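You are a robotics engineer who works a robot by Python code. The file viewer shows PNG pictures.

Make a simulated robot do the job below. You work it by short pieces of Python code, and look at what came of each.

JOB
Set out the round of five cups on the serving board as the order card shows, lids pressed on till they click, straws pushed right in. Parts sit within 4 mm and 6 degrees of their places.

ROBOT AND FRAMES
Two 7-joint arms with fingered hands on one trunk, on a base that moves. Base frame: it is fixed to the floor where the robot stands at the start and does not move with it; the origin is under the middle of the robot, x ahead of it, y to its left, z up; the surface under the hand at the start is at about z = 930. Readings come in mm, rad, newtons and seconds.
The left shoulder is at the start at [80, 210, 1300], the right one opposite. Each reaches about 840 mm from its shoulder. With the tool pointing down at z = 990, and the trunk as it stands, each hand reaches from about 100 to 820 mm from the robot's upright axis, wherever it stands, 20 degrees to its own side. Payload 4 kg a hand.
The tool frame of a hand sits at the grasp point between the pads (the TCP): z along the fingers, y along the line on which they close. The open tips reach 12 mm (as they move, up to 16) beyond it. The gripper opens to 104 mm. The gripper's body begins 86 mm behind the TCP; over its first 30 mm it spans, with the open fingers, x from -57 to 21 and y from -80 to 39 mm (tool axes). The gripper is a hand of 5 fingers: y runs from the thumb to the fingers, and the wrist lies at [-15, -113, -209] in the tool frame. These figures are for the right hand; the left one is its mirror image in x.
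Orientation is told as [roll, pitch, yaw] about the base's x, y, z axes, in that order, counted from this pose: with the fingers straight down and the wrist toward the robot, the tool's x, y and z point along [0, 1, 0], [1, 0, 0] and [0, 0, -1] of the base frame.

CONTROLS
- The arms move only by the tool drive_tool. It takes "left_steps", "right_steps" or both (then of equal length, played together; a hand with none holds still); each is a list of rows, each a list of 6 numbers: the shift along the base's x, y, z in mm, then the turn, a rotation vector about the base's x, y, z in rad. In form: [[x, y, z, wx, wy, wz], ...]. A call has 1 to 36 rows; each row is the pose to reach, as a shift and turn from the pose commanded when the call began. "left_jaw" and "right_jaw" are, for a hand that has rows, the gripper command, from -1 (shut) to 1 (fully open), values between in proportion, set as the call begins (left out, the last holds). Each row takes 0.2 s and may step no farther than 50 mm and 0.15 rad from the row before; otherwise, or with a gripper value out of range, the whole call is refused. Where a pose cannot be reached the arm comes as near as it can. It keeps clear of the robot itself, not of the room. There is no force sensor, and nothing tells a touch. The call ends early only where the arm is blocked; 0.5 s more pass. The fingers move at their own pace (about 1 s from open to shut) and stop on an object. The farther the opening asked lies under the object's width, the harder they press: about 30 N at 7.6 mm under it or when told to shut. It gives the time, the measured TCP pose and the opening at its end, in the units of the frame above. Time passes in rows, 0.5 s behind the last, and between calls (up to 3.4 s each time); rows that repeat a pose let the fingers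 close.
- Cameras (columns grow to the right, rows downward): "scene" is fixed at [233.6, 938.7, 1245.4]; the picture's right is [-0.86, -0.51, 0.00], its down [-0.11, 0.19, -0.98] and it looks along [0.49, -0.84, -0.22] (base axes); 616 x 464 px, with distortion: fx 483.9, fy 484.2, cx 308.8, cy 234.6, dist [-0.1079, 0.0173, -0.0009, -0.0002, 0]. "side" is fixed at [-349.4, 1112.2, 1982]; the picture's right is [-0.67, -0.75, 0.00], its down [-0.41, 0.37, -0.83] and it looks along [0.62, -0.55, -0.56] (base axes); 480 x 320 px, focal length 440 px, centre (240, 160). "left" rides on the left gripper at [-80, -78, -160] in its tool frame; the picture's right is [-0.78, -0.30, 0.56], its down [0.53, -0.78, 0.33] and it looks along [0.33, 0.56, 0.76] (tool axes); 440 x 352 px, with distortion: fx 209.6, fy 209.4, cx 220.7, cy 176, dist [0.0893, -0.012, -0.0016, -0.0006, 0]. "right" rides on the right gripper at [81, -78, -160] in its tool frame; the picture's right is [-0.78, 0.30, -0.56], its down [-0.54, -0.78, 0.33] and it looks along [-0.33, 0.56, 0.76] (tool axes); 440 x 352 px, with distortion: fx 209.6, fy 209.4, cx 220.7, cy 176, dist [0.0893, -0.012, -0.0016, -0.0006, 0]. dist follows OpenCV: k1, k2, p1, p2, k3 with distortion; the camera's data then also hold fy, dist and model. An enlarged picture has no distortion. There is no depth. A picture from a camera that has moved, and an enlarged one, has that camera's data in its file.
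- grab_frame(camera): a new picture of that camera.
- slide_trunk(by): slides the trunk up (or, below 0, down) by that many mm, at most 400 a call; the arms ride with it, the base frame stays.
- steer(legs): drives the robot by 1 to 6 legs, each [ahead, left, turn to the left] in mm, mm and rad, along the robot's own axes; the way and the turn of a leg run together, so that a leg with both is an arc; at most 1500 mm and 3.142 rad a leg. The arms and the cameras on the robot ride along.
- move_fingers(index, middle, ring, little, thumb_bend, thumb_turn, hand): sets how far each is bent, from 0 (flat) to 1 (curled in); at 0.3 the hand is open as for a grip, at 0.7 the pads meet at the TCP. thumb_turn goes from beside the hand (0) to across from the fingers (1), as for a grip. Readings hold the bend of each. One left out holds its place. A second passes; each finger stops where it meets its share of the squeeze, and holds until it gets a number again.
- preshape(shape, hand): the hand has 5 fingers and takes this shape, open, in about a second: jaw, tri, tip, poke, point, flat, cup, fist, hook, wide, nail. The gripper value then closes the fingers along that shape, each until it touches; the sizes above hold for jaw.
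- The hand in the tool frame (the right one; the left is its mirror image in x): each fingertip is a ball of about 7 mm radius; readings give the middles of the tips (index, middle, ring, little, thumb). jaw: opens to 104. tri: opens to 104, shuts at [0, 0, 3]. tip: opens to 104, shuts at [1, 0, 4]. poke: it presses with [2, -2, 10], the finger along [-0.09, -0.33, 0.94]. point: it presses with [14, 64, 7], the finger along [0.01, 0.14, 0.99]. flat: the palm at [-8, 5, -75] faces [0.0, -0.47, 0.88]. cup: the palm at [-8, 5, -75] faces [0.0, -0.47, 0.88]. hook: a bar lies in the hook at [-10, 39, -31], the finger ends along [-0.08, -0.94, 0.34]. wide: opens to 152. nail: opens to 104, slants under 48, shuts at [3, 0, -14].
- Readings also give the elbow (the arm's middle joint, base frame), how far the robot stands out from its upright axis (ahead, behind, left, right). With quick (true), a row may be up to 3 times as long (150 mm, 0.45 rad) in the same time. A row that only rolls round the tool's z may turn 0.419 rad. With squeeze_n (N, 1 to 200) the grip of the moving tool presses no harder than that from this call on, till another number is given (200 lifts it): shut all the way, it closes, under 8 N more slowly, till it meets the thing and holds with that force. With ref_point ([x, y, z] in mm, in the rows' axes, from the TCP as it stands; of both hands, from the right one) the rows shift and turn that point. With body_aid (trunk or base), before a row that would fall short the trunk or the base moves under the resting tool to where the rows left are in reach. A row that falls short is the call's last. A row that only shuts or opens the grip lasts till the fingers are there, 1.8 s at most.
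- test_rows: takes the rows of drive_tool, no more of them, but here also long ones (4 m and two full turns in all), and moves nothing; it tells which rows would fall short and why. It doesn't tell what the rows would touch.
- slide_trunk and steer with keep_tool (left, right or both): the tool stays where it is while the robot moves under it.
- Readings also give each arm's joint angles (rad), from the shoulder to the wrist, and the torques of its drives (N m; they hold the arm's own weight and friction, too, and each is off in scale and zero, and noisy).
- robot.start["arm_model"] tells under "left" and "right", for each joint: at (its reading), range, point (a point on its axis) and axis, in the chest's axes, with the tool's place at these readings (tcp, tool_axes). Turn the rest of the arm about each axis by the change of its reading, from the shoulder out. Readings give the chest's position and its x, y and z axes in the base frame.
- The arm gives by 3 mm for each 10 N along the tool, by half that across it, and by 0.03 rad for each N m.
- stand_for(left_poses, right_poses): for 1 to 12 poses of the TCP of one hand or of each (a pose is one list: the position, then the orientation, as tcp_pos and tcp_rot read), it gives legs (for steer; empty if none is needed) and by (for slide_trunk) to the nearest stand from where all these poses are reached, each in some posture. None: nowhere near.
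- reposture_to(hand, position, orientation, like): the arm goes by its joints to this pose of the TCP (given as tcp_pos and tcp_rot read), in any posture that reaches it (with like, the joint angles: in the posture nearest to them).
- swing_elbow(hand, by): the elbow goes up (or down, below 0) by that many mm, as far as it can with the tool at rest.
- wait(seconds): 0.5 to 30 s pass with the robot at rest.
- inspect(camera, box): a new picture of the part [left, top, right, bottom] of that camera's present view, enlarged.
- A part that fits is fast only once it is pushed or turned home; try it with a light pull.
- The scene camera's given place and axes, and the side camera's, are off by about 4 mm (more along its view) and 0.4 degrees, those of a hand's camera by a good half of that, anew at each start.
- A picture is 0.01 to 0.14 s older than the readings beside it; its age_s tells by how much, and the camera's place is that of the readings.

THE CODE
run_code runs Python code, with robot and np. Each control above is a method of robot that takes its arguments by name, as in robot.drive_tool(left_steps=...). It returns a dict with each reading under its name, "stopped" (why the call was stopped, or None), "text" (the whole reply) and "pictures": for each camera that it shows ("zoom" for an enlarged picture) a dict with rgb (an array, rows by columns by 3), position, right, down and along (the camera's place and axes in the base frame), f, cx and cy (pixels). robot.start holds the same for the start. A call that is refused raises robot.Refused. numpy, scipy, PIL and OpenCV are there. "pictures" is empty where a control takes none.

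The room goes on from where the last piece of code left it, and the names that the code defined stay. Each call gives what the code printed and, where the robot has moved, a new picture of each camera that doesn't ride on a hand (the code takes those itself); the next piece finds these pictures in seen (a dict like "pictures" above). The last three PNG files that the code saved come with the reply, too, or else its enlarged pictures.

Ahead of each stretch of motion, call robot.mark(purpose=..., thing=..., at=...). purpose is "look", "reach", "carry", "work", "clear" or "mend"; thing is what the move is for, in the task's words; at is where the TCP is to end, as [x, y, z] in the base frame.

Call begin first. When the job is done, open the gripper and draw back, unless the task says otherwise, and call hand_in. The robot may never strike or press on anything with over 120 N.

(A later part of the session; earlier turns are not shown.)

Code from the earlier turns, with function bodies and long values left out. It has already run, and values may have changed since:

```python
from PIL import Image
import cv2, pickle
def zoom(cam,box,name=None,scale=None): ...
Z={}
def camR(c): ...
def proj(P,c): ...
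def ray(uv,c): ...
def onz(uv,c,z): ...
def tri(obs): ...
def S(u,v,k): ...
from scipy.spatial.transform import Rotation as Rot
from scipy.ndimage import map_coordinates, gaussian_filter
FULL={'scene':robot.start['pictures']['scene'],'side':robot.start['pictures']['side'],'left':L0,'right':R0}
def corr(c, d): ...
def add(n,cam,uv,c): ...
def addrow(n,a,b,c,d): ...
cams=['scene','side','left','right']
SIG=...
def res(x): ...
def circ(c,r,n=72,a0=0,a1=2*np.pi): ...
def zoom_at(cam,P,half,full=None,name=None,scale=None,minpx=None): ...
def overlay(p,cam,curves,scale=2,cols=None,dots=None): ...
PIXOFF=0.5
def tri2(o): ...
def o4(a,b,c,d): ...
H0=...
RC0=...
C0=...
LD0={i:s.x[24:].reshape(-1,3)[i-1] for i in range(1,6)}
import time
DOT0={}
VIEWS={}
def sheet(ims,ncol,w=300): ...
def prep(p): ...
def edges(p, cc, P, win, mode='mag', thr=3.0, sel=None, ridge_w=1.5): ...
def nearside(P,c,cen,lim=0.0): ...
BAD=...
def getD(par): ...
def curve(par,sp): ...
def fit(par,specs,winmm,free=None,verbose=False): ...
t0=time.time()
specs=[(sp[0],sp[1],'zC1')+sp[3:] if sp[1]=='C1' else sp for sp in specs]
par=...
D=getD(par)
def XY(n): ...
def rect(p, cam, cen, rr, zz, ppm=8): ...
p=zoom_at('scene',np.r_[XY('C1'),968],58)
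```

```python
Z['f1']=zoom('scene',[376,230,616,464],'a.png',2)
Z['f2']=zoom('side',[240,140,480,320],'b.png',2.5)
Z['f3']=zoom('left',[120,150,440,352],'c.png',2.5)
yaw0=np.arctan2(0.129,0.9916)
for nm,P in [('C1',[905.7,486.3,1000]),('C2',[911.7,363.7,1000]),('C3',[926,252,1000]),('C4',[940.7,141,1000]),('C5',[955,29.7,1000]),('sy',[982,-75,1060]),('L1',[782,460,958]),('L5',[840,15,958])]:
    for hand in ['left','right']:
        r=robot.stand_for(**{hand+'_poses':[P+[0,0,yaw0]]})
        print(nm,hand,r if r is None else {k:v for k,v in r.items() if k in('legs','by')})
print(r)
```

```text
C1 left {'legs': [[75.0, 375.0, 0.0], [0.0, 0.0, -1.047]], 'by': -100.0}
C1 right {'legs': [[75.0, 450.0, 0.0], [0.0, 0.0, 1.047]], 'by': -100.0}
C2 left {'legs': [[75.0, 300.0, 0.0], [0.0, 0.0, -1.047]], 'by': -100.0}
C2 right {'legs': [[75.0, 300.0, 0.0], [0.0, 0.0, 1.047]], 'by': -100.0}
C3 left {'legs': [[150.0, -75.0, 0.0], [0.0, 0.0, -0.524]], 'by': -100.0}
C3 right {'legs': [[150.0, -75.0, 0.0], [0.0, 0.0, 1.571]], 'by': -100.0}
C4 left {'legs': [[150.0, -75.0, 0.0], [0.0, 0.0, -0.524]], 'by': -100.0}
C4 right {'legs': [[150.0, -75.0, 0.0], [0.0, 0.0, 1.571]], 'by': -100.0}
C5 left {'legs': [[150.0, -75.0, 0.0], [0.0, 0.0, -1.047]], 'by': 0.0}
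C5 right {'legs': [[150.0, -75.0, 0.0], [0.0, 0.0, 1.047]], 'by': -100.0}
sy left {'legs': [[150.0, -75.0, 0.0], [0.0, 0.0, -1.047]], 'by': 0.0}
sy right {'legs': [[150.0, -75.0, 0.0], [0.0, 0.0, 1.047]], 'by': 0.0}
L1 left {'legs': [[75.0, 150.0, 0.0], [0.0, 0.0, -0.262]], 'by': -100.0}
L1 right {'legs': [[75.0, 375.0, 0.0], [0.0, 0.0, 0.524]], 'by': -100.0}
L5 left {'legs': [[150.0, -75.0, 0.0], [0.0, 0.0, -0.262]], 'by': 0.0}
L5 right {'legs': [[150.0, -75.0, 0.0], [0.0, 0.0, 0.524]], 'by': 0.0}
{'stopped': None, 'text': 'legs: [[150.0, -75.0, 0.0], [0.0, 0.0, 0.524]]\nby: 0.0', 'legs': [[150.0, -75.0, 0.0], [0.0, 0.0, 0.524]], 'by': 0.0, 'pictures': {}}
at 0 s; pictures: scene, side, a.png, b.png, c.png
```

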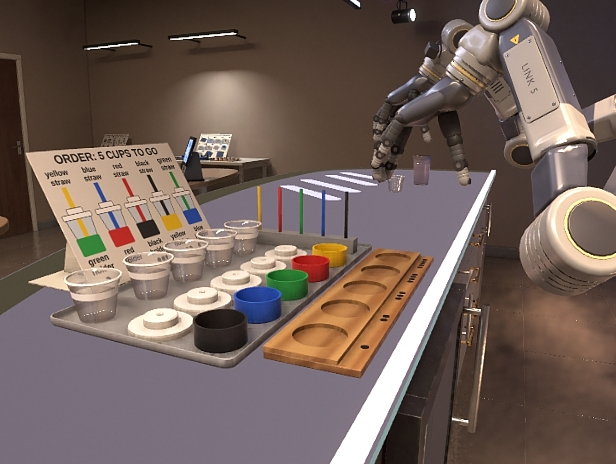

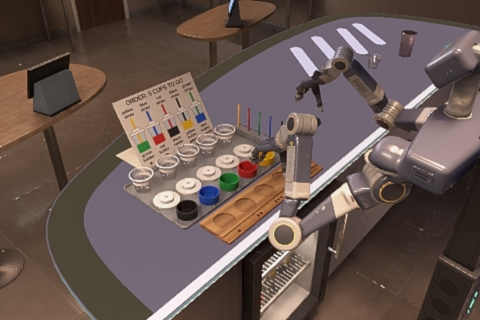

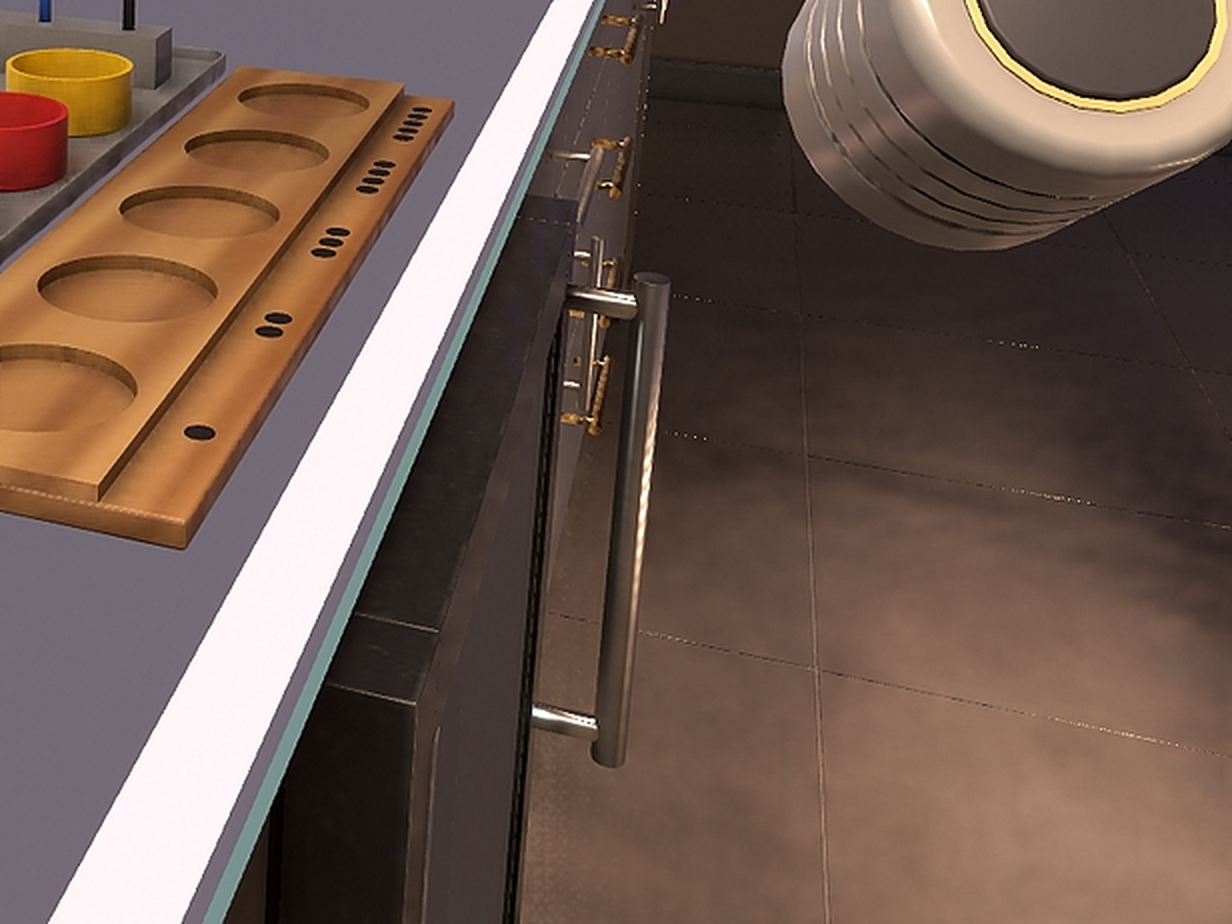

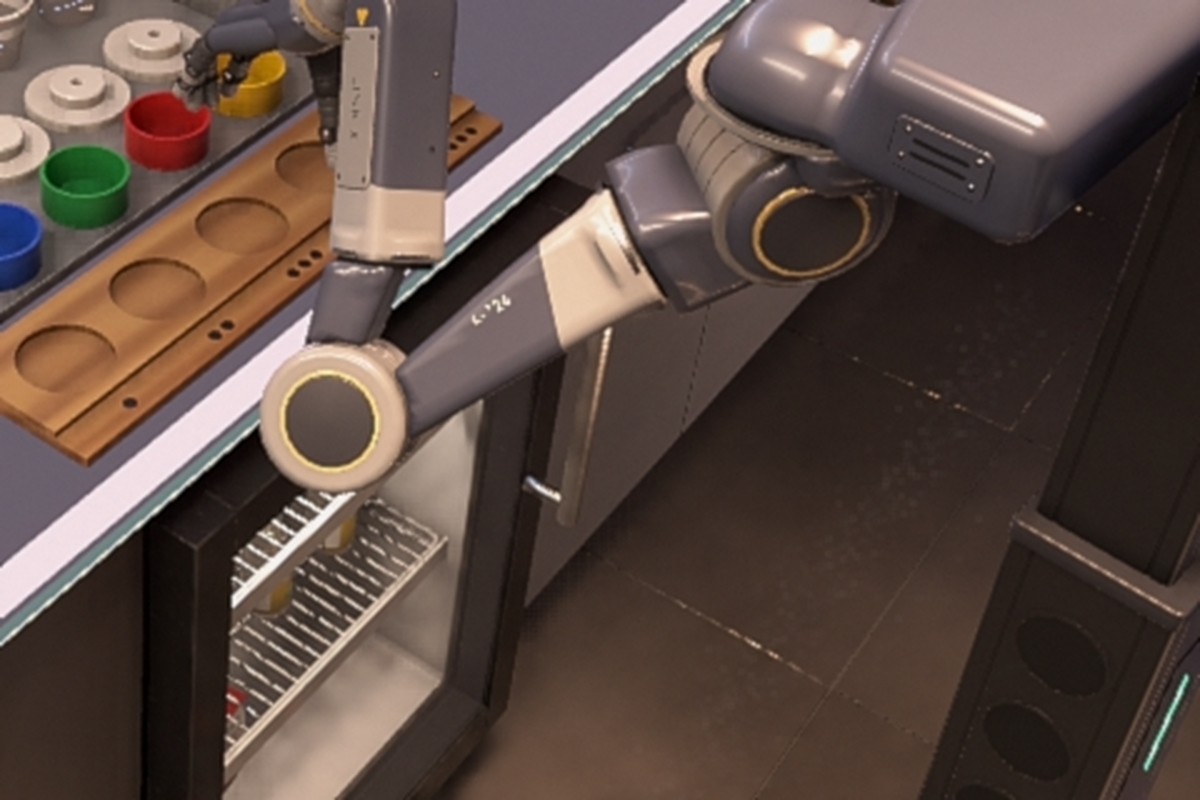

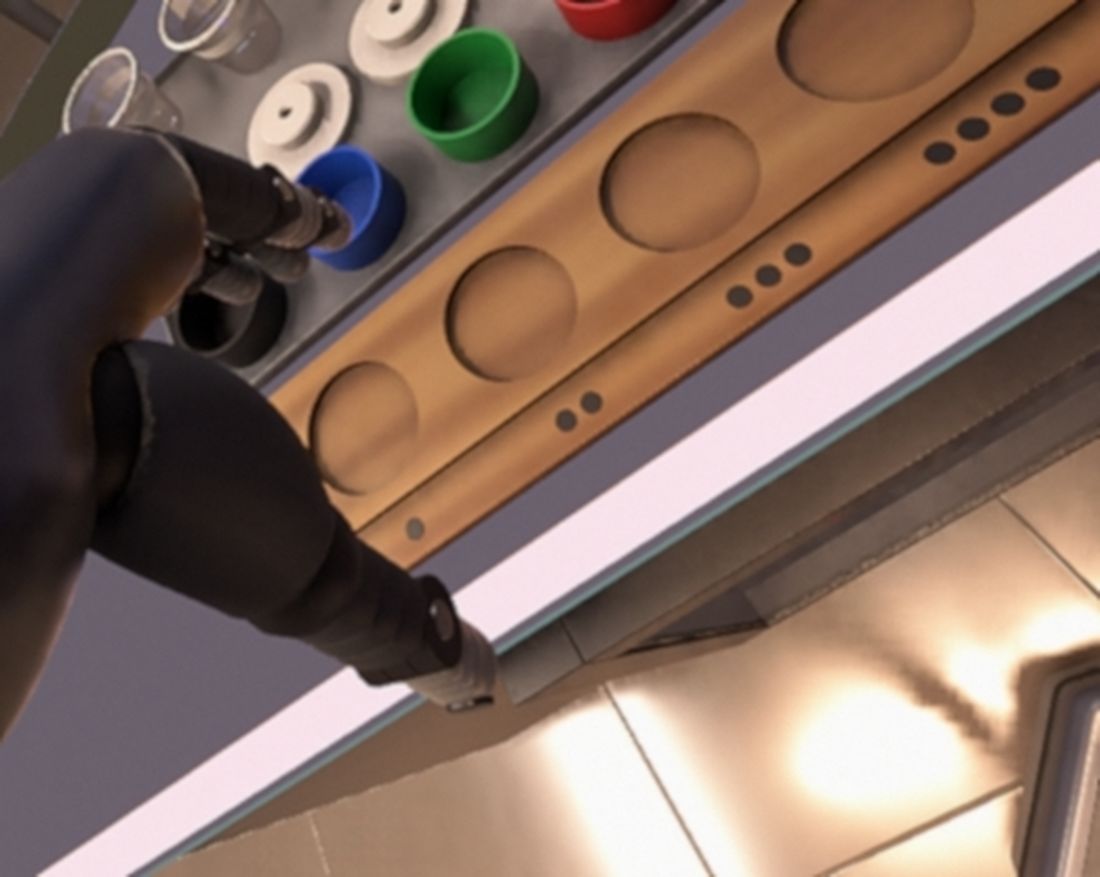

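```python
cs=corr(Z['f1'],D['scene']); cd=corr(Z['f2'],D['side']); cl=corr(Z['f3'],D['left'])
U=np.array([0.129,-0.9916,0]);V=np.array([0.9916,0.129,0])
def uvz(P): return np.array([P@U,P@V,P[2]])
for uv in [(203,922),(380,500),(598,5)]: P=onz(S(*uv,2),cs,929); print('edge',P,uvz(P))
P,e=tri([(S(415,704,2),cs),(S(196,546,2.5),cd)]);print('door corner',P,uvz(P),e)
P,e=tri([(S(608,760,2),cs),(S(567,521,2.5),cd)]);print('handle bottom',P,uvz(P),e)
P,e=tri([(S(415,704,2),cs),(S(513,705,2.5),cl)]);print('door corner',P,uvz(P),e)
for z in [0,100,200,300]: print(z,onz(S(1020,690,2.5),cl,z),onz(S(985,870,2.5),cl,z),onz(S(1099,645,2.5),cl,z))
Z['f4']=zoom('left',[340,272,440,352],'a.png',2)
Z['f5']=zoom('right',[0,252,200,352],'b.png',2)
print(Z['f3']['rgb'].shape)
```

```text
edge [378.44 590.92 929.  ] [-537.14  451.49  929.  ]
edge [409.54 363.03 929.  ] [-307.15  452.93  929.  ]
edge [ 523.39 -528.9   929.  ] [591.97 450.76 929.  ]
door corner [387.22 382.51 865.58] [-329.35  433.31  865.58] [0.67 0.67]
handle bottom [ 405.86 -169.02  494.57] [219.96 380.64 494.57] [0.46 0.46]
door corner [386.35 384.32 866.27] [-331.26  432.68  866.27] [0.08 0.08]
0 [238.91 131.28   0.  ] [ 91.13 277.82   0.  ] [255.98  30.74   0.  ]
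100 [248.59 134.63 100.  ] [111.92 270.15 100.  ] [264.37  41.65 100.  ]
200 [258.26 137.98 200.  ] [132.71 262.47 200.  ] [272.76  52.56 200.  ]
300 [267.94 141.32 300.  ] [153.5 254.8 300. ] [281.15  63.47 300.  ]
(351, 440, 3)
at 0 s; pictures: a.png, b.png
```

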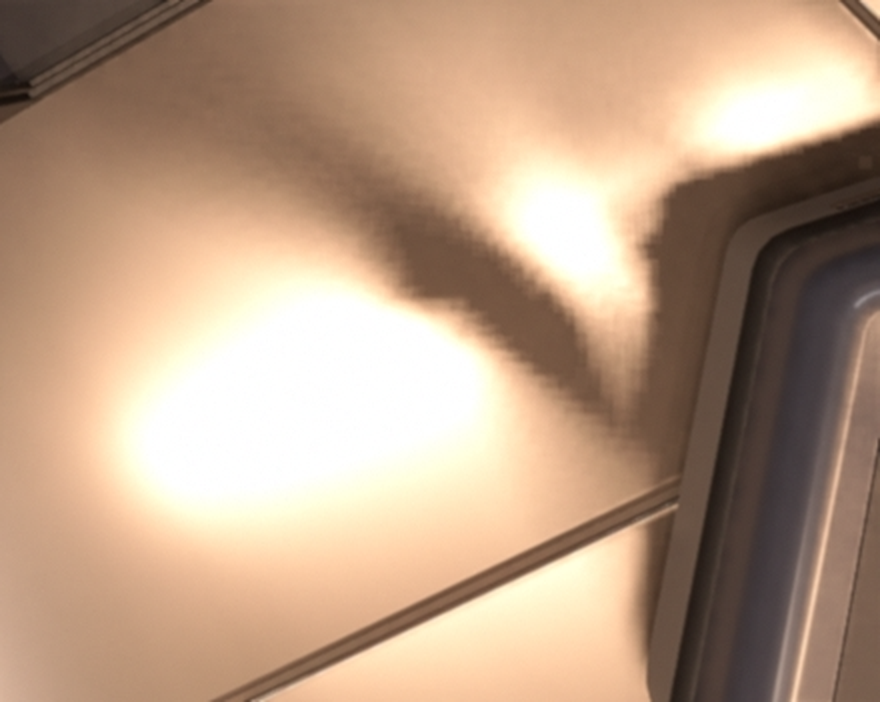

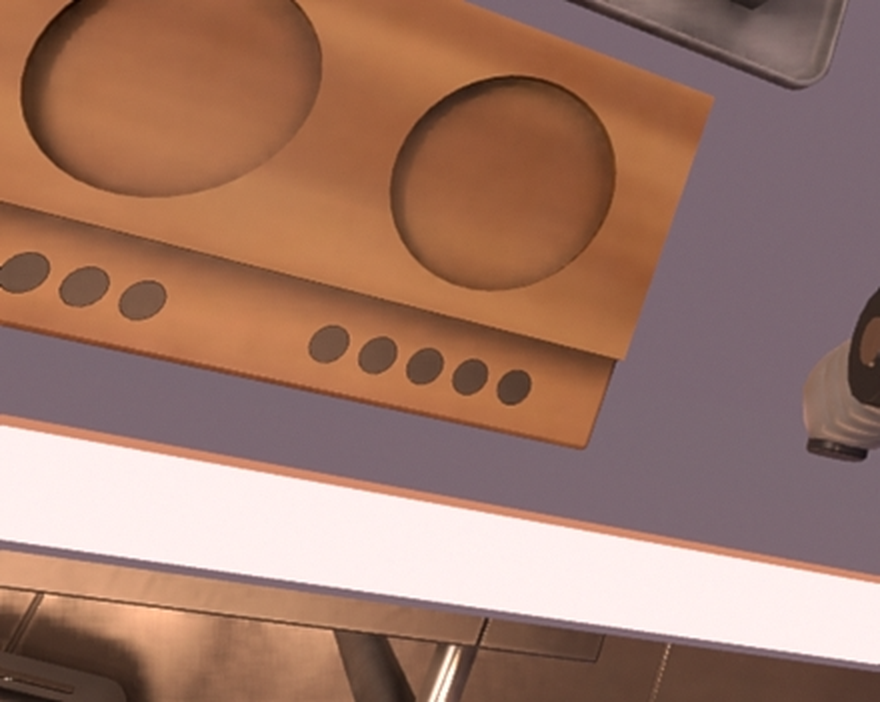

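```python
AM=robot.start['arm_model']
RT0=np.array([[0,1,0],[1,0,0],[0,0,-1.]]).T   # columns: tool axes in base
def Rtool(rpy): return Rot.from_euler('xyz',rpy).as_matrix()@RT0
def fk(q,hand='left'):
    m=AM[hand]; R=np.eye(3); t=np.zeros(3); pts=[]; ax=[]
    for i in range(7):
        a=np.array(m['axis'][i]); a=a/np.linalg.norm(a); p=np.array(m['point'][i])
        pts.append(R@p+t); ax.append(R@a)
        Ri=Rot.from_rotvec(a*(q[i]-m['at'][i])).as_matrix()
        t=R@(p-Ri@p)+t; R=R@Ri
    return R@np.array(m['tcp'])+t, R@np.array(m['tool_axes']).T, np.array(pts), np.array(ax)
lim=np.array(AM['left']['range'])
def ik(P,R,q0,hand='left',it=60):
    q=np.array(q0,float)
    for k in range(it):
        p,Rr,pts,ax=fk(q,hand); e=np.r_[(P-p)/300,Rot.from_matrix(R@Rr.T).as_rotvec()]
        J=np.vstack([np.cross(ax,p-pts).T/300,ax.T]); Jp=J.T@np.linalg.inv(J@J.T+1e-3*np.eye(6))
        mid=lim.mean(1); hw=(lim[:,1]-lim[:,0])/2; g=-((q-mid)/hw)**5*0.3
        dq=Jp@e+(np.eye(7)-Jp@J)@g*(k<it-15); dq*=min(1,0.3/np.abs(dq).max())
        q=np.clip(q+dq,lim[:,0],lim[:,1])
    p,Rr,pts,ax=fk(q,hand)
    return q,np.linalg.norm(P-p),pts
ST0={'y':(982.2,-75.7),'r':(922.7,-83.4),'g':(863.2,-91.5),'b':(803.7,-99.5),'k':(744.2,-107.4)}
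targets={**{f'C{i}':(*XY(f'C{i}'),z) for i,z in [(1,995),(3,995),(5,995)]},'C1h':(*XY('C1'),1060),'sy':(*ST0['y'],1065),'syh':(*ST0['y'],1130),
 **{f'R{i}':(*XY(f'R{i}'),965) for i in (1,3,5)},**{f'R{i}h':(*XY(f'R{i}'),1185) for i in (1,3,5)}}
def evalstand(u,v,h,dz,verbose=False):
    B=u*U+v*V; Rb=Rot.from_euler('z',h).as_matrix(); out=[]
    for n,P in targets.items():
        Pc=Rb.T@(np.array(P)-B)-[4,0,1299+dz]; Rc=Rb.T@Rtool([0,0,yaw0])
        q,e,pts=ik(Pc,Rc,AM['left']['at'],it=45)
        m=np.minimum(q-lim[:,0],lim[:,1]-q); el=Rb@(pts[3]+[4,0,1299+dz])+B
        out.append((n,e,m.min(),m.argmin()+1,np.linalg.norm(pts[5]-pts[1])))
        if verbose: print(n,'err %.1f'%e,q,'dist %.0f'%out[-1][-1],'elbow',uvz(el))
    return out
for u,v,hr,dz in [(30,110,-30,0),(0,110,-30,50),(0,100,-45,0),(0,100,-45,50),(0,100,-45,100)]:
    print('stand',u,v,hr,dz); evalstand(u,v,yaw0+np.radians(hr),dz,True)
```

```text
stand 30 110 -30 0
C1 err 176.5 [ 0.88  1.58 -0.45  0.03  0.91 -0.73 -0.76] dist 599 elbow [-224.95  561.84 1284.29]
C3 err 0.0 [ 0.78  1.17 -0.71  0.59  0.56 -0.99  0.14] dist 563 elbow [-191.96  542.45 1168.82]
C5 err 0.0 [ 0.26  1.33 -0.77  0.2   0.44 -0.9   0.52] dist 593 elbow [ -50.78  566.35 1215.6 ]
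C1h err 179.6 [ 0.88  1.69 -0.45  0.03  0.88 -0.82 -0.73] dist 599 elbow [-224.45  561.83 1318.  ]
sy err 92.2 [-0.02  1.6  -0.79  0.03  0.45 -0.92  0.58] dist 599 elbow [  32.93  547.84 1294.68]
syh err 199.8 [-0.11  1.79 -0.78  0.03  0.48 -0.89  0.47] dist 599 elbow [  53.83  529.99 1351.04]
R1 err 0.0 [ 1.15  0.19  0.23  1.93  0.43 -1.66 -0.72] dist 309 elbow [-129.66  318.9  1001.38]
R3 err 0.0 [ 1.04 -0.15 -0.55  2.23 -0.08 -1.46 -0.01] dist 229 elbow [ -90.24  227.   1004.97]
R5 err 0.0 [ 0.48  0.45 -1.07  1.84 -0.19 -1.77  1.07] dist 332 elbow [-122.69  407.66 1025.62]
R1h err 0.0 [ 1.81  1.01 -0.53  1.97  1.06 -2.01  0.04] dist 298 elbow [-348.76  344.03 1125.4 ]
R3h err 0.0 [ 1.57  1.66 -1.11  2.28  1.33 -1.64  1.19] dist 214 elbow [-379.76  417.61 1317.76]
R5h err 0.0 [ 0.61  1.89 -1.43  1.88  1.29 -1.74  1.75] dist 322 elbow [-156.78  566.45 1391.71]
stand 0 110 -30 50
C1 err 196.9 [ 0.84  1.51 -0.43  0.03  0.97 -0.64 -0.81] dist 599 elbow [-240.77  565.36 1313.57]
C3 err 0.0 [ 0.7   1.12 -0.73  0.49  0.54 -0.87  0.19] dist 572 elbow [-200.99  541.89 1206.95]
C5 err 14.3 [ 0.15  1.32 -0.79  0.03  0.44 -0.77  0.59] dist 599 elbow [ -49.53  556.98 1262.92]
C1h err 153.4 [ 0.85  1.57 -0.46  0.03  0.88 -0.75 -0.68] dist 599 elbow [-245.48  565.46 1333.  ]
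sy err 91.0 [-0.06  1.52 -0.81  0.03  0.42 -0.87  0.69] dist 599 elbow [  10.66  541.89 1320.4 ]
syh err 246.8 [-0.19  1.74 -0.78  0.03  0.47 -0.79  0.51] dist 599 elbow [  42.36  519.2  1386.86]
R1 err 0.0 [ 1.08  0.03  0.2   1.91  0.42 -1.45 -0.71] dist 315 elbow [-131.26  277.18 1049.01]
R3 err 0.0 [ 1.02 -0.27 -0.61  2.1  -0.19 -1.23  0.05] dist 264 elbow [-105.46  195.85 1064.22]
R5 err 0.0 [ 0.37  0.41 -1.04  1.66 -0.24 -1.62  1.15] dist 375 elbow [-141.28  396.59 1070.64]
R1h err 1.0 [ 1.72  0.77 -0.52  2.09  0.86 -2.01 -0.03] dist 265 elbow [-327.86  347.12 1122.46]
R3h err 0.0 [ 1.45  1.65 -1.36  2.32  1.13 -1.55  1.38] dist 202 elbow [-392.98  446.99 1368.34]
R5h err 0.0 [ 0.49  1.79 -1.57  1.83  1.16 -1.7   1.83] dist 335 elbow [-152.39  577.36 1414.19]
stand 0 100 -45 0
C1 err 88.5 [ 1.25  1.5  -0.38  0.03  0.8  -0.82 -0.71] dist 599 elbow [-229.98  568.25 1259.21]
C3 err 0.0 [ 1.09  1.07 -0.57  0.75  0.44 -1.08  0.08] dist 544 elbow [-177.38  545.18 1141.04]
C5 err 0.0 [ 0.66  1.19 -0.74  0.54  0.35 -1.05  0.56] dist 567 elbow [ -70.51  577.97 1176.04]
C1h err 40.9 [ 1.26  1.55 -0.4   0.03  0.74 -0.95 -0.61] dist 599 elbow [-235.86  567.15 1276.39]
sy err 23.4 [ 0.31  1.54 -0.73  0.03  0.39 -0.97  0.6 ] dist 599 elbow [  34.62  576.53 1275.21]
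syh err 34.9 [ 0.3   1.66 -0.73  0.03  0.41 -1.06  0.55] dist 599 elbow [  37.85  575.85 1310.99]
R1 err 0.0 [ 1.19  0.23  0.59  1.92  0.41 -1.73 -0.87] dist 311 elbow [-101.33  358.14 1003.75]
R3 err 0.0 [ 1.04 -0.21 -0.21  2.29 -0.   -1.44 -0.07] dist 212 elbow [ -73.73  224.35 1010.22]
R5 err 0.0 [ 0.71  0.28 -0.96  1.94 -0.33 -1.76  0.94] dist 306 elbow [-101.29  378.31 1008.12]
R1h err 66.8 [ 1.87  0.95 -0.3   1.98  0.99 -2.01 -0.09] dist 297 elbow [-298.95  409.08 1108.86]
R3h err 0.0 [ 1.85  1.47 -0.97  2.35  1.3  -1.84  1.09] dist 195 elbow [-359.39  433.88 1257.63]
R5h err 0.0 [ 0.93  1.91 -1.4   1.98  1.33 -1.76  1.81] dist 295 elbow [-151.27  582.21 1397.93]
stand 0 100 -45 50
C1 err 76.9 [ 1.25  1.41 -0.39  0.03  0.82 -0.75 -0.72] dist 599 elbow [-229.8   562.8  1282.27]
C3 err 0.0 [ 1.07  1.02 -0.58  0.66  0.45 -0.95  0.07] dist 555 elbow [-171.68  538.94 1179.13]
C5 err 0.0 [ 0.63  1.15 -0.74  0.43  0.34 -0.91  0.57] dist 578 elbow [ -61.77  571.85 1214.92]
C1h err 52.5 [ 1.26  1.48 -0.39  0.03  0.77 -0.87 -0.65] dist 599 elbow [-233.71  565.67 1305.63]
sy err 33.3 [ 0.3   1.46 -0.74  0.03  0.37 -0.89  0.63] dist 599 elbow [  35.46  573.32 1303.44]
syh err 22.7 [ 0.31  1.56 -0.73  0.03  0.39 -1.    0.59] dist 599 elbow [  34.74  577.03 1332.48]
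R1 err 0.0 [ 1.13  0.13  0.63  1.83  0.45 -1.55 -0.91] dist 335 elbow [ -87.2   330.5  1049.92]
R3 err 0.0 [ 1.03 -0.32 -0.17  2.17  0.   -1.21 -0.1 ] dist 245 elbow [ -66.95  194.56 1070.7 ]
R5 err 0.0 [ 0.81  0.15 -1.03  1.85 -0.41 -1.56  0.94] dist 330 elbow [-108.73  339.66 1051.34]
R1h err 35.8 [ 1.87  0.74 -0.24  2.01  0.8  -2.01 -0.28] dist 288 elbow [-259.35  389.46 1115.08]
R3h err 2.1 [ 1.87  1.23 -1.14  2.41  1.02 -1.83  1.02] dist 177 elbow [-347.12  420.5  1242.36]
R5h err 0.0 [ 0.91  1.82 -1.54  2.03  1.2  -1.7   1.89] dist 283 elbow [-146.38  590.79 1423.12]
stand 0 100 -45 100
C1 err 243.3 [ 1.19  1.48 -0.3   0.03  0.98 -0.57 -1.01] dist 599 elbow [-212.99  575.88 1355.16]
C3 err 0.0 [ 1.04  1.   -0.61  0.51  0.48 -0.8   0.04] dist 570 elbow [-164.32  538.04 1224.63]
C5 err 0.0 [ 0.55  1.15 -0.74  0.21  0.35 -0.73  0.57] dist 592 elbow [ -42.2   568.96 1264.9 ]
C1h err 107.4 [ 1.24  1.46 -0.37  0.03  0.83 -0.75 -0.76] dist 599 elbow [-227.64  567.54 1348.09]
sy err 195.5 [ 0.19  1.51 -0.7   0.03  0.41 -0.64  0.56] dist 599 elbow [  66.19  558.54 1366.18]
syh err 27.5 [ 0.3   1.48 -0.74  0.03  0.38 -0.92  0.62] dist 599 elbow [  34.62  574.63 1359.14]
R1 err 0.0 [ 1.1   0.06  0.64  1.71  0.49 -1.38 -0.97] dist 363 elbow [ -79.73  310.26 1099.05]
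R3 err 0.0 [ 1.02 -0.37 -0.15  2.03  0.01 -1.02 -0.12] dist 283 elbow [ -64.03  180.11 1127.13]
R5 err 0.0 [ 0.91  0.05 -1.07  1.73 -0.48 -1.38  0.96] dist 359 elbow [-108.82  308.47 1099.31]
R1h err 19.3 [ 1.63  0.55  0.1   2.02  0.53 -2.01 -0.56] dist 285 elbow [-193.42  398.74 1132.81]
R3h err 20.1 [ 1.38  0.39 -0.61  2.43  0.21 -2.01  0.23] dist 170 elbow [-155.26  380.99 1115.78]
R5h err 0.0 [ 0.89  1.67 -1.66  2.04  1.02 -1.68  1.94] dist 279 elbow [-141.56  599.11 1432.73]
at 0 s; pictures: none, as the robot has not moved
```

```python
def UV(u,v,z=0): return u*U+v*V+np.array([0,0,z])
for n in ['Hk','Hy','R1','R2','R3','R4','R5','C1','C2','C5','L1','L5']: print(n,uvz(np.r_[XY(n),0]))
def scan(u,v,hr,dz,tg,yaws):
    h=yaw0+np.radians(hr); B=UV(u,v); Rb=Rot.from_euler('z',h).as_matrix()
    print('stand',u,v,hr,dz,'shoulder',uvz(B+Rb@[80,210,1300+dz]))
    for n,P in tg.items():
        s=n.ljust(5)
        for y in yaws:
            Pc=Rb.T@(np.array(P)-B)-[4,0,1299+dz]; Rc=Rb.T@Rtool([0,0,yaw0+np.radians(y)])
            q,e,pts=ik(Pc,Rc,AM['left']['at'],it=45); m=np.minimum(q-lim[:,0],lim[:,1]-q)
            w=Pc+Rc@[15,-113,-209]
            s+='| y%4d d%4.0f m%5.2f J%d e%3.0f ez%5.0f '%(y,np.linalg.norm(w-pts[1]),m.min(),m.argmin()+1,min(e,999),pts[3][2]+1299+dz)
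        print(s)
tgA={**{f'C{i}':(*XY(f'C{i}'),995) for i in (1,2,4)},**{f'R{i}':(*XY(f'R{i}'),965) for i in (1,2,3)},**{f'R{i}h':(*XY(f'R{i}'),1070) for i in (1,2,3,5)}}
scan(-130,95,-45,0,tgA,[15,0,-20,-45])
tgB={'C5':(*XY('C5'),995),'sy':(*ST0['y'],1065),'syh':(*ST0['y'],1150),**{f'R{i}s':(*XY(f'R{i}'),1175) for i in (1,2,3,4,5)},**{f'R{i}e':(*XY(f'R{i}'),1075) for i in (1,4)}}
scan(170,95,-45,100,tgB,[15,-10,-40,-70])
r=robot.test_rows(left_steps=[[200,0,-180,0,0,0],[330,0,-180,0,0,0],[345,0,-180,0,0,0],[360,0,-180,0,0,0]])
print(r)
```

```text
Hk [-355.6   724.16    0.  ]
Hy [ 93.55 724.21   0.  ]
R1 [-304.43  588.92    0.  ]
R2 [-192.16  588.92    0.  ]
R3 [-79.82 588.95   0.  ]
R4 [ 32.47 588.94   0.  ]
R5 [144.72 588.93   0.  ]
C1 [-365.41  960.86    0.  ]
C2 [-243.08  950.98    0.  ]
C5 [ 93.76 950.93   0.  ]
L1 [-355.53  834.55    0.  ]
L5 [ 93.55 834.44   0.  ]
stand -130 95 -45 0 shoulder [-221.91  300.04 1300.  ]
C1   | y  15 d 571 m 0.47 J4 e  0 ez 1168 | y   0 d 579 m 0.39 J4 e  0 ez 1178 | y -20 d 601 m 0.00 J4 e 21 ez 1236 | y -45 d 644 m 0.00 J4 e211 ez 1306 
C2   | y  15 d 547 m 0.69 J4 e  0 ez 1146 | y   0 d 548 m 0.68 J4 e  0 ez 1146 | y -20 d 563 m 0.55 J4 e  0 ez 1161 | y -45 d 600 m 0.00 J4 e 11 ez 1234 
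C4   | y  15 d 588 m 0.25 J4 e  0 ez 1205 | y   0 d 578 m 0.40 J4 e  0 ez 1189 | y -20 d 578 m 0.39 J4 e  0 ez 1187 | y -45 d 600 m 0.00 J4 e 10 ez 1234 
R1   | y  15 d 227 m 0.33 J4 e  0 ez 1005 | y   0 d 238 m 0.37 J4 e  0 ez 1002 | y -20 d 264 m 0.30 J6 e  0 ez  999 | y -45 d 307 m 0.05 J6 e  0 ez 1001 
R2   | y  15 d 221 m 0.31 J4 e  0 ez 1008 | y   0 d 217 m 0.29 J4 e  0 ez 1009 | y -20 d 227 m 0.33 J4 e  0 ez 1005 | y -45 d 261 m 0.26 J6 e  0 ez  999 
R3   | y  15 d 267 m 0.27 J6 e  0 ez  999 | y   0 d 251 m 0.32 J1 e  0 ez 1086 | y -20 d 243 m 0.39 J4 e  0 ez 1002 | y -45 d 258 m 0.44 J4 e  0 ez  999 
R1h  | y  15 d 190 m 0.00 J6 e  0 ez 1006 | y   0 d 203 m 0.00 J6 e  5 ez 1008 | y -20 d 233 m 0.00 J6 e 15 ez 1014 | y -45 d 281 m 0.00 J1 e 13 ez 1032 
R2h  | y  15 d 183 m 0.00 J6 e 20 ez 1009 | y   0 d 178 m 0.00 J6 e  2 ez 1007 | y -20 d 191 m 0.01 J6 e  0 ez 1008 | y -45 d 229 m 0.00 J6 e  0 ez 1018 
R3h  | y  15 d 236 m 0.28 J6 e  0 ez 1332 | y   0 d 218 m 0.30 J4 e  0 ez 1266 | y -20 d 209 m 0.27 J4 e  0 ez 1144 | y -45 d 227 m 0.32 J6 e  0 ez 1066 
R5h  | y  15 d 420 m 0.14 J6 e  0 ez 1290 | y   0 d 393 m 0.21 J6 e  0 ez 1264 | y -20 d 366 m 0.35 J6 e  0 ez 1229 | y -45 d 353 m 0.55 J6 e  0 ez 1184 
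stand 170 95 -45 100 shoulder [  78.07  300.04 1400.  ]
C5   | y  15 d 573 m 0.45 J4 e  0 ez 1232 | y -10 d 577 m 0.41 J4 e  0 ez 1235 | y -40 d 611 m 0.00 J4 e135 ez 1319 | y -70 d 664 m 0.00 J4 e257 ez 1372 
sy   | y  15 d 582 m 0.34 J4 e  0 ez 1279 | y -10 d 577 m 0.41 J4 e  0 ez 1270 | y -40 d 602 m 0.00 J4 e 28 ez 1324 | y -70 d 652 m 0.00 J4 e193 ez 1384 
syh  | y  15 d 570 m 0.49 J4 e  0 ez 1304 | y -10 d 564 m 0.54 J4 e  0 ez 1296 | y -40 d 590 m 0.22 J4 e  0 ez 1331 | y -70 d 641 m 0.00 J4 e147 ez 1412 
R1s  | y  15 d 409 m 0.11 J6 e  0 ez 1211 | y -10 d 455 m 0.00 J6 e  9 ez 1220 | y -40 d 514 m 0.00 J1 e 27 ez 1237 | y -70 d 561 m 0.00 J1 e 77 ez 1288 
R2s  | y  15 d 311 m 0.01 J6 e  0 ez 1145 | y -10 d 355 m 0.00 J6 e 17 ez 1151 | y -40 d 414 m 0.00 J1 e 50 ez 1176 | y -70 d 465 m 0.00 J1 e101 ez 1213 
R3s  | y  15 d 228 m 0.00 J6 e  4 ez 1115 | y -10 d 265 m 0.00 J6 e 17 ez 1122 | y -40 d 323 m 0.00 J1 e 33 ez 1143 | y -70 d 378 m 0.00 J1 e 69 ez 1175 
R4s  | y  15 d 180 m 0.00 J6 e  9 ez 1106 | y -10 d 198 m 0.00 J6 e 10 ez 1109 | y -40 d 250 m 0.00 J6 e 10 ez 1125 | y -70 d 309 m 0.00 J1 e 11 ez 1156 
R5s  | y  15 d 194 m 0.21 J4 e  0 ez 1383 | y -10 d 184 m 0.01 J6 e  0 ez 1120 | y -40 d 214 m 0.07 J6 e  0 ez 1122 | y -70 d 269 m 0.15 J6 e  0 ez 1155 
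R1e  | y  15 d 424 m 0.35 J6 e  0 ez 1168 | y -10 d 469 m 0.17 J6 e  0 ez 1191 | y -40 d 526 m 0.02 J6 e  0 ez 1216 | y -70 d 573 m 0.00 J1 e  6 ez 1253 
R4e  | y  15 d 213 m 0.28 J4 e  0 ez 1106 | y -10 d 229 m 0.34 J4 e  0 ez 1102 | y -40 d 275 m 0.13 J6 e  0 ez 1099 | y -70 d 329 m 0.00 J6 e 16 ez 1107 
{'stopped': None, 'text': 'left hand would fall short: row 3, 4 (row 3: joint 4 at its end (1 is at the shoulder); short by 7.0 mm and 0.0 rad; no clear posture reaches the last pose from here; it does with the base 100.0 mm ahead and 0.0 to the left; it does with the tool turned by [0.0, -0.524, 0.0] rad about the base axes; with body_aid the robot looks for a place from which the rows are in reach)\nleft fingertips at the last pose, as now bent (base frame): [[860.0, 251.0, 988.0], [861.0, 268.0, 987.0], [862.0, 285.0, 991.0], [859.0, 300.0, 1010.0], [743.0, 257.0, 989.0]]', 'left hand would fall short': 'row 3, 4 (row 3: joint 4 at its end (1 is at the shoulder); short by 7.0 mm and 0.0 rad; no clear posture reaches the last pose from here; it does with the base 100.0 mm ahead and 0.0 to the left; it does with the tool turned by [0.0, -0.524, 0.0] rad about the base axes; with body_aid the robot looks for a place from which the rows are in reach)', 'left fingertips at the last pose, as now bent (base frame)': [[860.0, 251.0, 988.0], [861.0, 268.0, 987.0], [862.0, 285.0, 991.0], [859.0, 300.0, 1010.0], [743.0, 257.0, 989.0]], 'pictures': {}}
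at 0 s; pictures: scene, side
```

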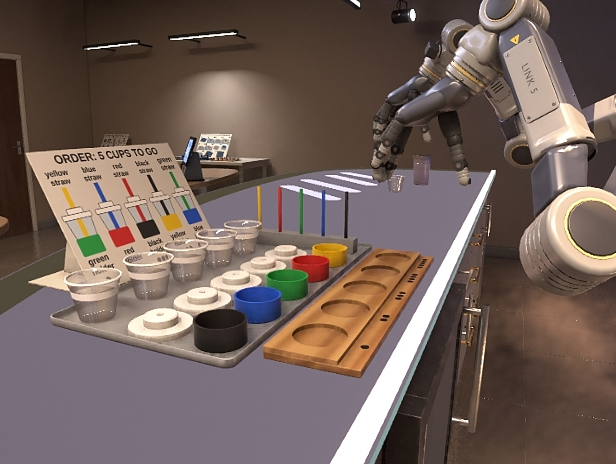

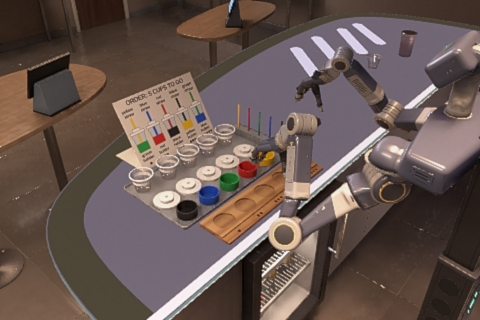

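```python
st0=robot.start
def emu(hand,stand,seq,short=True):
    u,v,hr,dz=stand; h=yaw0+np.radians(hr); B=UV(u,v); Rb=Rot.from_euler('z',h).as_matrix()
    p0=np.array(st0[hand+'_tcp_pos']); rows=[]
    for P,y in seq:
        Pc=Rb.T@(np.array(P,float)-B)-[0,0,dz]+[1.8,0,0]
        rows.append(list(Pc-p0)+[0,0,float(np.radians(y-hr))])
    r=robot.test_rows(**{hand+'_steps':[[float(a) for a in x] for x in rows]})
    t=r['text'].split('\n')[0]
    return t[:190] if short else t
def P3(n,z): return np.r_[XY(n),z]
def shoulder(hand,stand):
    u,v,hr,dz=stand; h=yaw0+np.radians(hr); return uvz(UV(u,v)+Rot.from_euler('z',h).as_matrix()@[80,210 if hand=='left' else -210,1300+dz])
for stand in [(-174,100,-35,0),(-174,100,-35,40),(-190,100,-40,0)]:
    print(stand,shoulder('left',stand))
    for c,yc,r,yr in [(1,5,1,0),(1,5,1,-20),(2,-5,2,-20),(3,-14,3,-25)]:
        seq=[(P3(f'C{c}',1040),yc),(P3(f'C{c}',995),yc),(P3(f'C{c}',1055),yc),(P3(f'R{r}',1060),yr),(P3(f'R{r}',960),yr),(P3(f'R{r}',1070),yr)]
        print('  ',c,r,yr,emu('left',stand,seq))
for stand in [(24,100,35,0),(24,100,35,80),(50,100,40,80)]:
    print(stand,shoulder('right',stand))
    for c,yc,r,yr in [(4,14,4,20),(5,5,5,10)]:
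        seq=[(P3(f'C{c}',1040),yc),(P3(f'C{c}',995),yc),(P3(f'C{c}',1055),yc),(P3(f'R{r}',1060),yr),(P3(f'R{r}',960),yr),(P3(f'R{r}',1070),yr)]
        print('  ',c,r,yr,emu('right',stand,seq))
    for c,yc,r,yr in [('y',-3,1,35),('b',0,2,35),('r',0,3,35),('k',0,4,30),('g',0,5,20),('g',0,5,-10)]:
        seq=[((*ST0[c],1110),yc),((*ST0[c],1065),yc),((*ST0[c],1150),yc),(P3(f'R{r}',1180),yr),(P3(f'R{r}',1070),yr),(P3(f'R{r}',1120),yr)]
        print('  ',c,r,yr,emu('right',stand,seq))
```

```text
(-174, 100, -35, 0) [-300.11  285.97 1300.  ]
   1 1 0 every row is in reach
   1 1 -20 every row is in reach
   2 2 -20 every row is in reach
   3 3 -25 every row is in reach
(-174, 100, -35, 40) [-300.11  285.97 1340.  ]
   1 1 0 every row is in reach
   1 1 -20 every row is in reach
   2 2 -20 every row is in reach
   3 3 -25 every row is in reach
(-190, 100, -40, 0) [-299.42  296.25 1300.  ]
   1 1 0 every row is in reach
   1 1 -20 every row is in reach
   2 2 -20 every row is in reach
   3 3 -25 every row is in reach
(24, 100, 35, 0) [ 150.13  285.97 1300.  ]
   4 4 20 every row is in reach
   5 5 10 every row is in reach
   y 1 35 every row is in reach
   b 2 35 every row is in reach
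   r 3 35 every row is in reach
   k 4 30 every row is in reach
   g 5 20 every row is in reach
   g 5 -10 every row is in reach
(24, 100, 35, 80) [ 150.13  285.97 1380.  ]
   4 4 20 every row is in reach
   5 5 10 every row is in reach
   y 1 35 every row is in reach
   b 2 35 every row is in reach
   r 3 35 every row is in reach
   k 4 30 every row is in reach
   g 5 20 every row is in reach
   g 5 -10 every row is in reach
(50, 100, 40, 80) [ 159.44  296.25 1380.  ]
   4 4 20 every row is in reach
   5 5 10 every row is in reach
   y 1 35 every row is in reach
   b 2 35 every row is in reach
   r 3 35 every row is in reach
   k 4 30 every row is in reach
   g 5 20 every row is in reach
   g 5 -10 every row is in reach
at 0 s; pictures: scene, side
```

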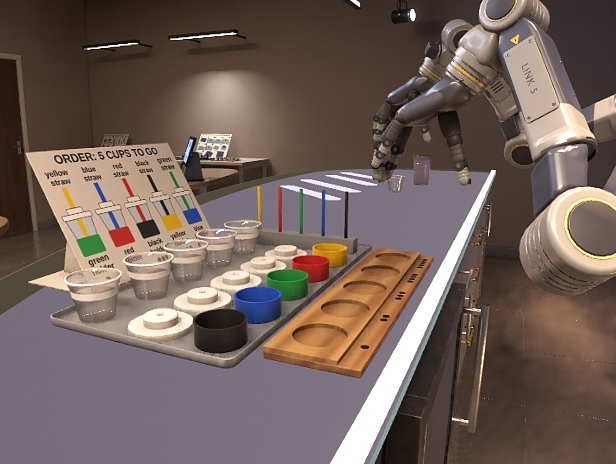

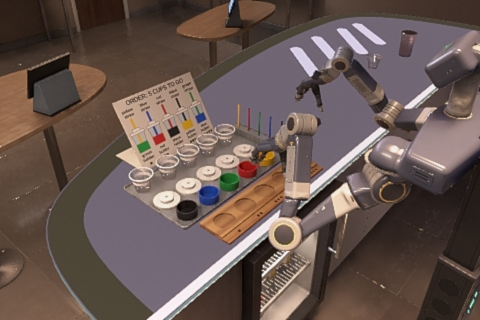

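```python
cr=corr(Z['f5'],D['right']); c4=corr(Z['f4'],D['left'])
for z in [0,50,100,200,300,400]: print(z,'R',onz(S(118,682,2),cr,z),'L',onz(S(735,228,2),c4,z),onz(S(648,670,2),c4,z))
SV={}
for n,xy in ST0.items():
    for cam in ['scene','side','right']:
        SV[(cam,n)]=zoom_at(cam,np.r_[xy,1020],80)
ims=[]
for cam in ['scene','side','right']:
    for n,xy in ST0.items():
        ims.append(rect(SV[(cam,n)],cam,np.array(xy),20,(930,1100),4))
Image.fromarray(np.hstack(ims[:10])).save('a.png')
Image.fromarray(sheet([SV[('right',n)]['rgb'] for n in 'ygk'],3,600)).save('b.png')
```

```text
0 R [ 240.9  -103.97    0.  ] L [243.11  99.51   0.  ] [101.14 241.72   0.  ]
50 R [ 251.28 -100.87   50.  ] L [247.79 102.38  50.  ] [111.16 239.24  50.  ]
100 R [261.67 -97.76 100.  ] L [252.47 105.24 100.  ] [121.18 236.77 100.  ]
200 R [282.45 -91.54 200.  ] L [261.83 110.98 200.  ] [141.21 231.81 200.  ]
300 R [303.22 -85.33 300.  ] L [271.19 116.72 300.  ] [161.25 226.85 300.  ]
400 R [323.99 -79.11 400.  ] L [280.55 122.45 400.  ] [181.29 221.89 400.  ]
at 0 s; pictures: a.png, b.png
```

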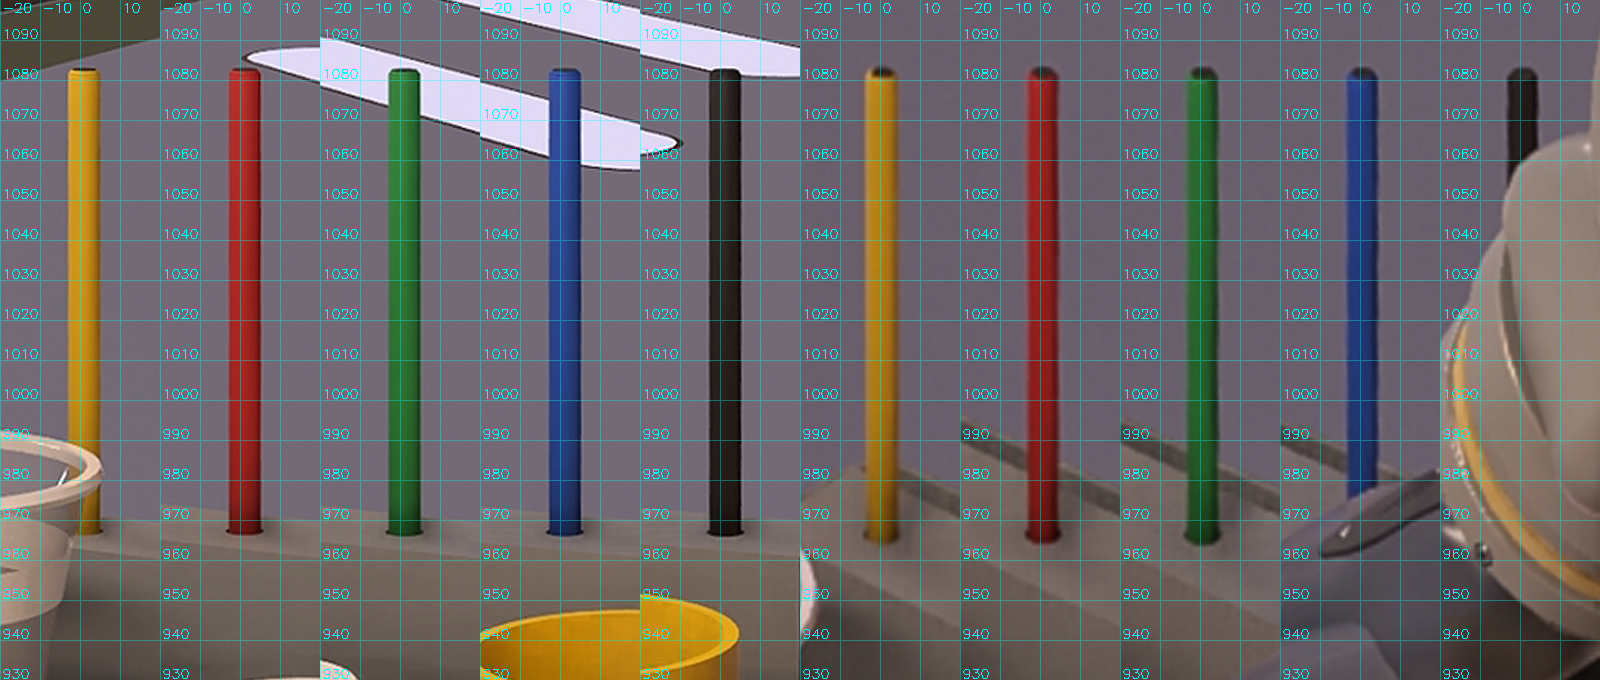

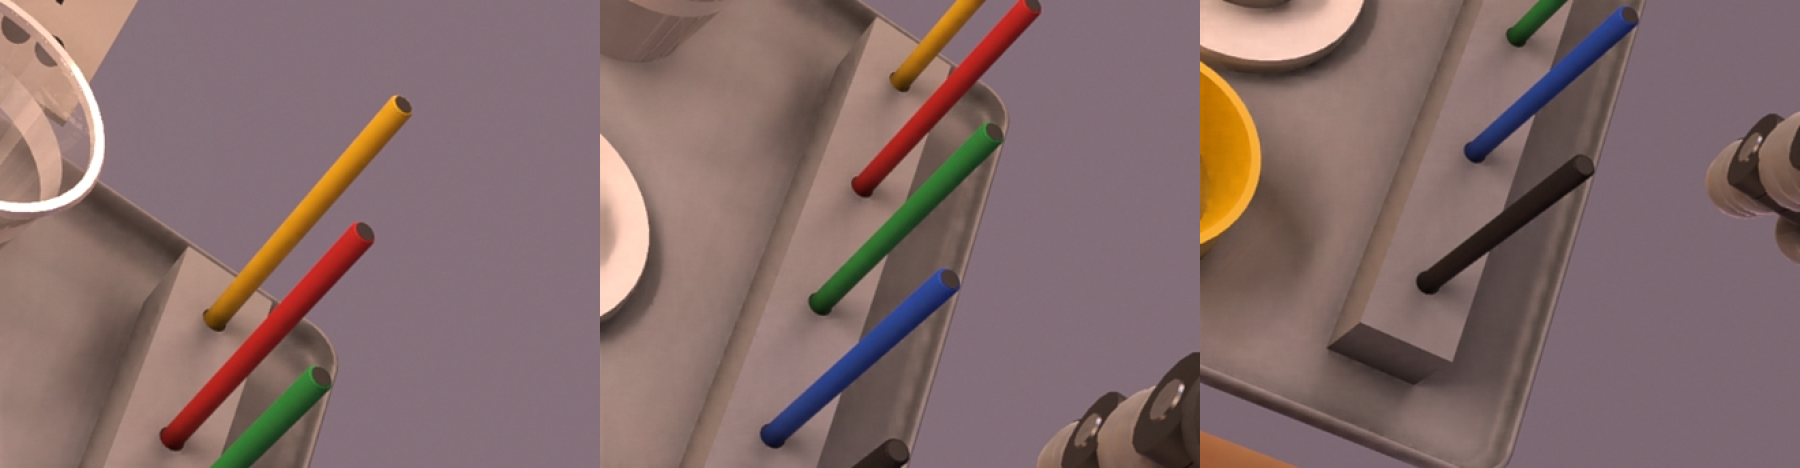

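```python
LOG=[]
def keep(r):
    global last
    last=r; LOG.append({k:v for k,v in r.items() if k!='pictures'}); return r
def brief(r,hand):
    print('t',r['time'],'stop',r['stopped'],'tcp',r[hand+'_tcp_pos'],'rot',r[hand+'_tcp_rot'],'w',r[hand+'_gripper_width'],'elbow',r[hand+'_elbow'])
    print('   q',r[hand+'_joint angles'],'tips',r[hand+'_fingertips'])
def leg_to(cur,u,v,h):
    B=UV(u,v)[:2]; th=h-cur[2]; d=B-np.array(cur[:2]); a=-(cur[2]+th/2)
    d=np.array([[np.cos(a),-np.sin(a)],[np.sin(a),np.cos(a)]])@d/np.sinc(th/2/np.pi)
    return [float(d[0]),float(d[1]),float(th)]
lg=leg_to([0.9,0,0.0],-174,108,yaw0-np.radians(35)); print(lg,UV(-174,108))
robot.mark(purpose='reach',thing='green holder',at=[701,223,960])
r=keep(robot.steer(legs=[lg])); print(r['text'])
```

```text
[37.229860809500934, 203.01577411796757, -0.48149899779838945] [ 84.65 186.47   0.  ]
time: 2.3
left_tcp_pos: [596.6, 211.4, 1171.4]
left_tcp_rot: [-0.001, 0.004, -0.474]
left_gripper_width: 103.8
left_shape: jaw
left_bend: [0.3, 0.3, 0.3, 0.3, 0.3, 0.97]
left_fingertips: [[-5.7, 58.3, 3.1], [11.1, 58.6, 3.8], [27.6, 59.8, 0.3], [42.9, 56.9, -19.0], [-0.1, -58.4, 1.7]]
left_joint angles: [0.871, 1.026, -0.702, 2.087, 0.826, -2.016, 0.487]
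left_joint torques: [0.06, 9.84, 4.14, 1.38, -0.4, 0.8, -0.02]
left_elbow: [475.1, 444.7, 1133.2]
right_tcp_pos: [577.3, -180.2, 1214.6]
right_tcp_rot: [-0.001, 0.001, -0.471]
right_gripper_width: 103.6
right_shape: jaw
right_bend: [0.3, 0.3, 0.3, 0.3, 0.3, 0.97]
right_fingertips: [[6.3, 58.2, 2.8], [-11.7, 59.4, 4.1], [-27.2, 58.9, 0.3], [-43.3, 57.2, -18.5], [-0.5, -59.2, 1.5]]
right_joint angles: [0.188, 1.309, -0.649, 1.375, 0.501, -1.838, 0.557]
right_joint torques: [-0.94, 13.5, 3.41, 2.26, -0.73, 0.67, 0.1]
right_elbow: [276.1, -222.8, 1203.6]
trunk travel left (down, up): [-675.0, 165.0]
robot x, y, heading: [83.1, 183.5, -0.474]
stands out: [683.0, 270.0, 485.0, 345.0]
chest position: [87.8, 185.3, 1300.7]
chest axes: [[0.8896, -0.4568, -0.0033], [0.4568, 0.8896, -0.0015], [0.0036, -0.0002, 1.0]]
at 2 s; pictures: scene, side
```

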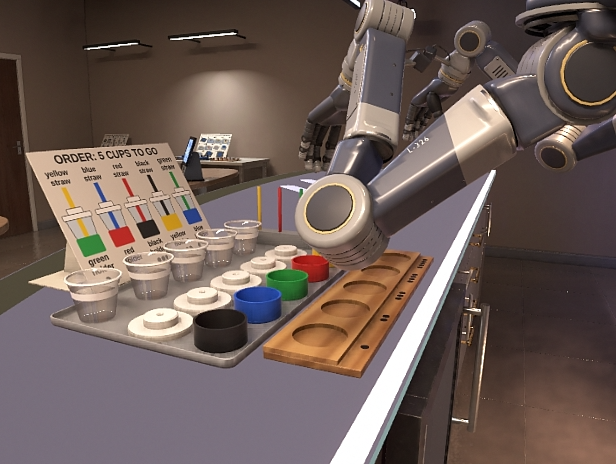

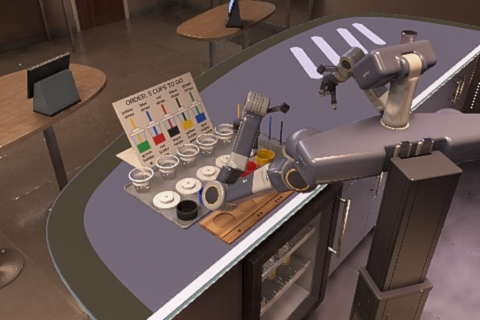

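```python
r=keep(robot.preshape(shape='tri',hand='left')); brief(r,'left'); print(r['left_bend'])
FULL['left']=robot.grab_frame(camera='left')['pictures']['left']
LM={**{f'R{i}':[('zR','rR','+',96)] for i in range(1,6)},**{f'L{i}':[('zL','rLh','+',24),('zL','rLk','-',48)] for i in range(1,6)},
    **{f'C{i}':[('zC','rC','ridge',72)] for i in range(1,6)},**{f'H{c}':[('zH','rHi','+',72),('zH','rHo','mag',72)] for c in 'kbgry'},
    **{f'D{i}{j}':[('zD','rD','+',24)] for i in range(1,6) for j in range(i)}}
def lmcurves(names=None): return [circ([par['x'+n],par['y'+n],par[z]],par[r],m) for n in (names or LM) for z,r,_,m in LM[n]]
Image.fromarray(overlay(FULL['left'],'left',lmcurves(),3)).save('a.png')
p=zoom('scene',[270,60,430,190],'b.png',1.5)
```

```text
t 3.2 stop None tcp [595.3, 211.2, 1171.0] rot [-0.001, 0.002, -0.474] w 102.1 elbow [475.1, 444.7, 1133.2]
   q [0.871, 1.026, -0.702, 2.087, 0.826, -2.016, 0.487] tips [[-7.7, 58.2, 3.3], [8.7, 59.3, 3.7], [24.9, -7.8, -51.5], [36.4, -8.1, -54.7], [-0.1, -58.4, 1.7]]
[0.31, 0.3, 0.93, 0.92, 0.3, 0.97]
at 3 s; pictures: scene, side, a.png, b.png
```

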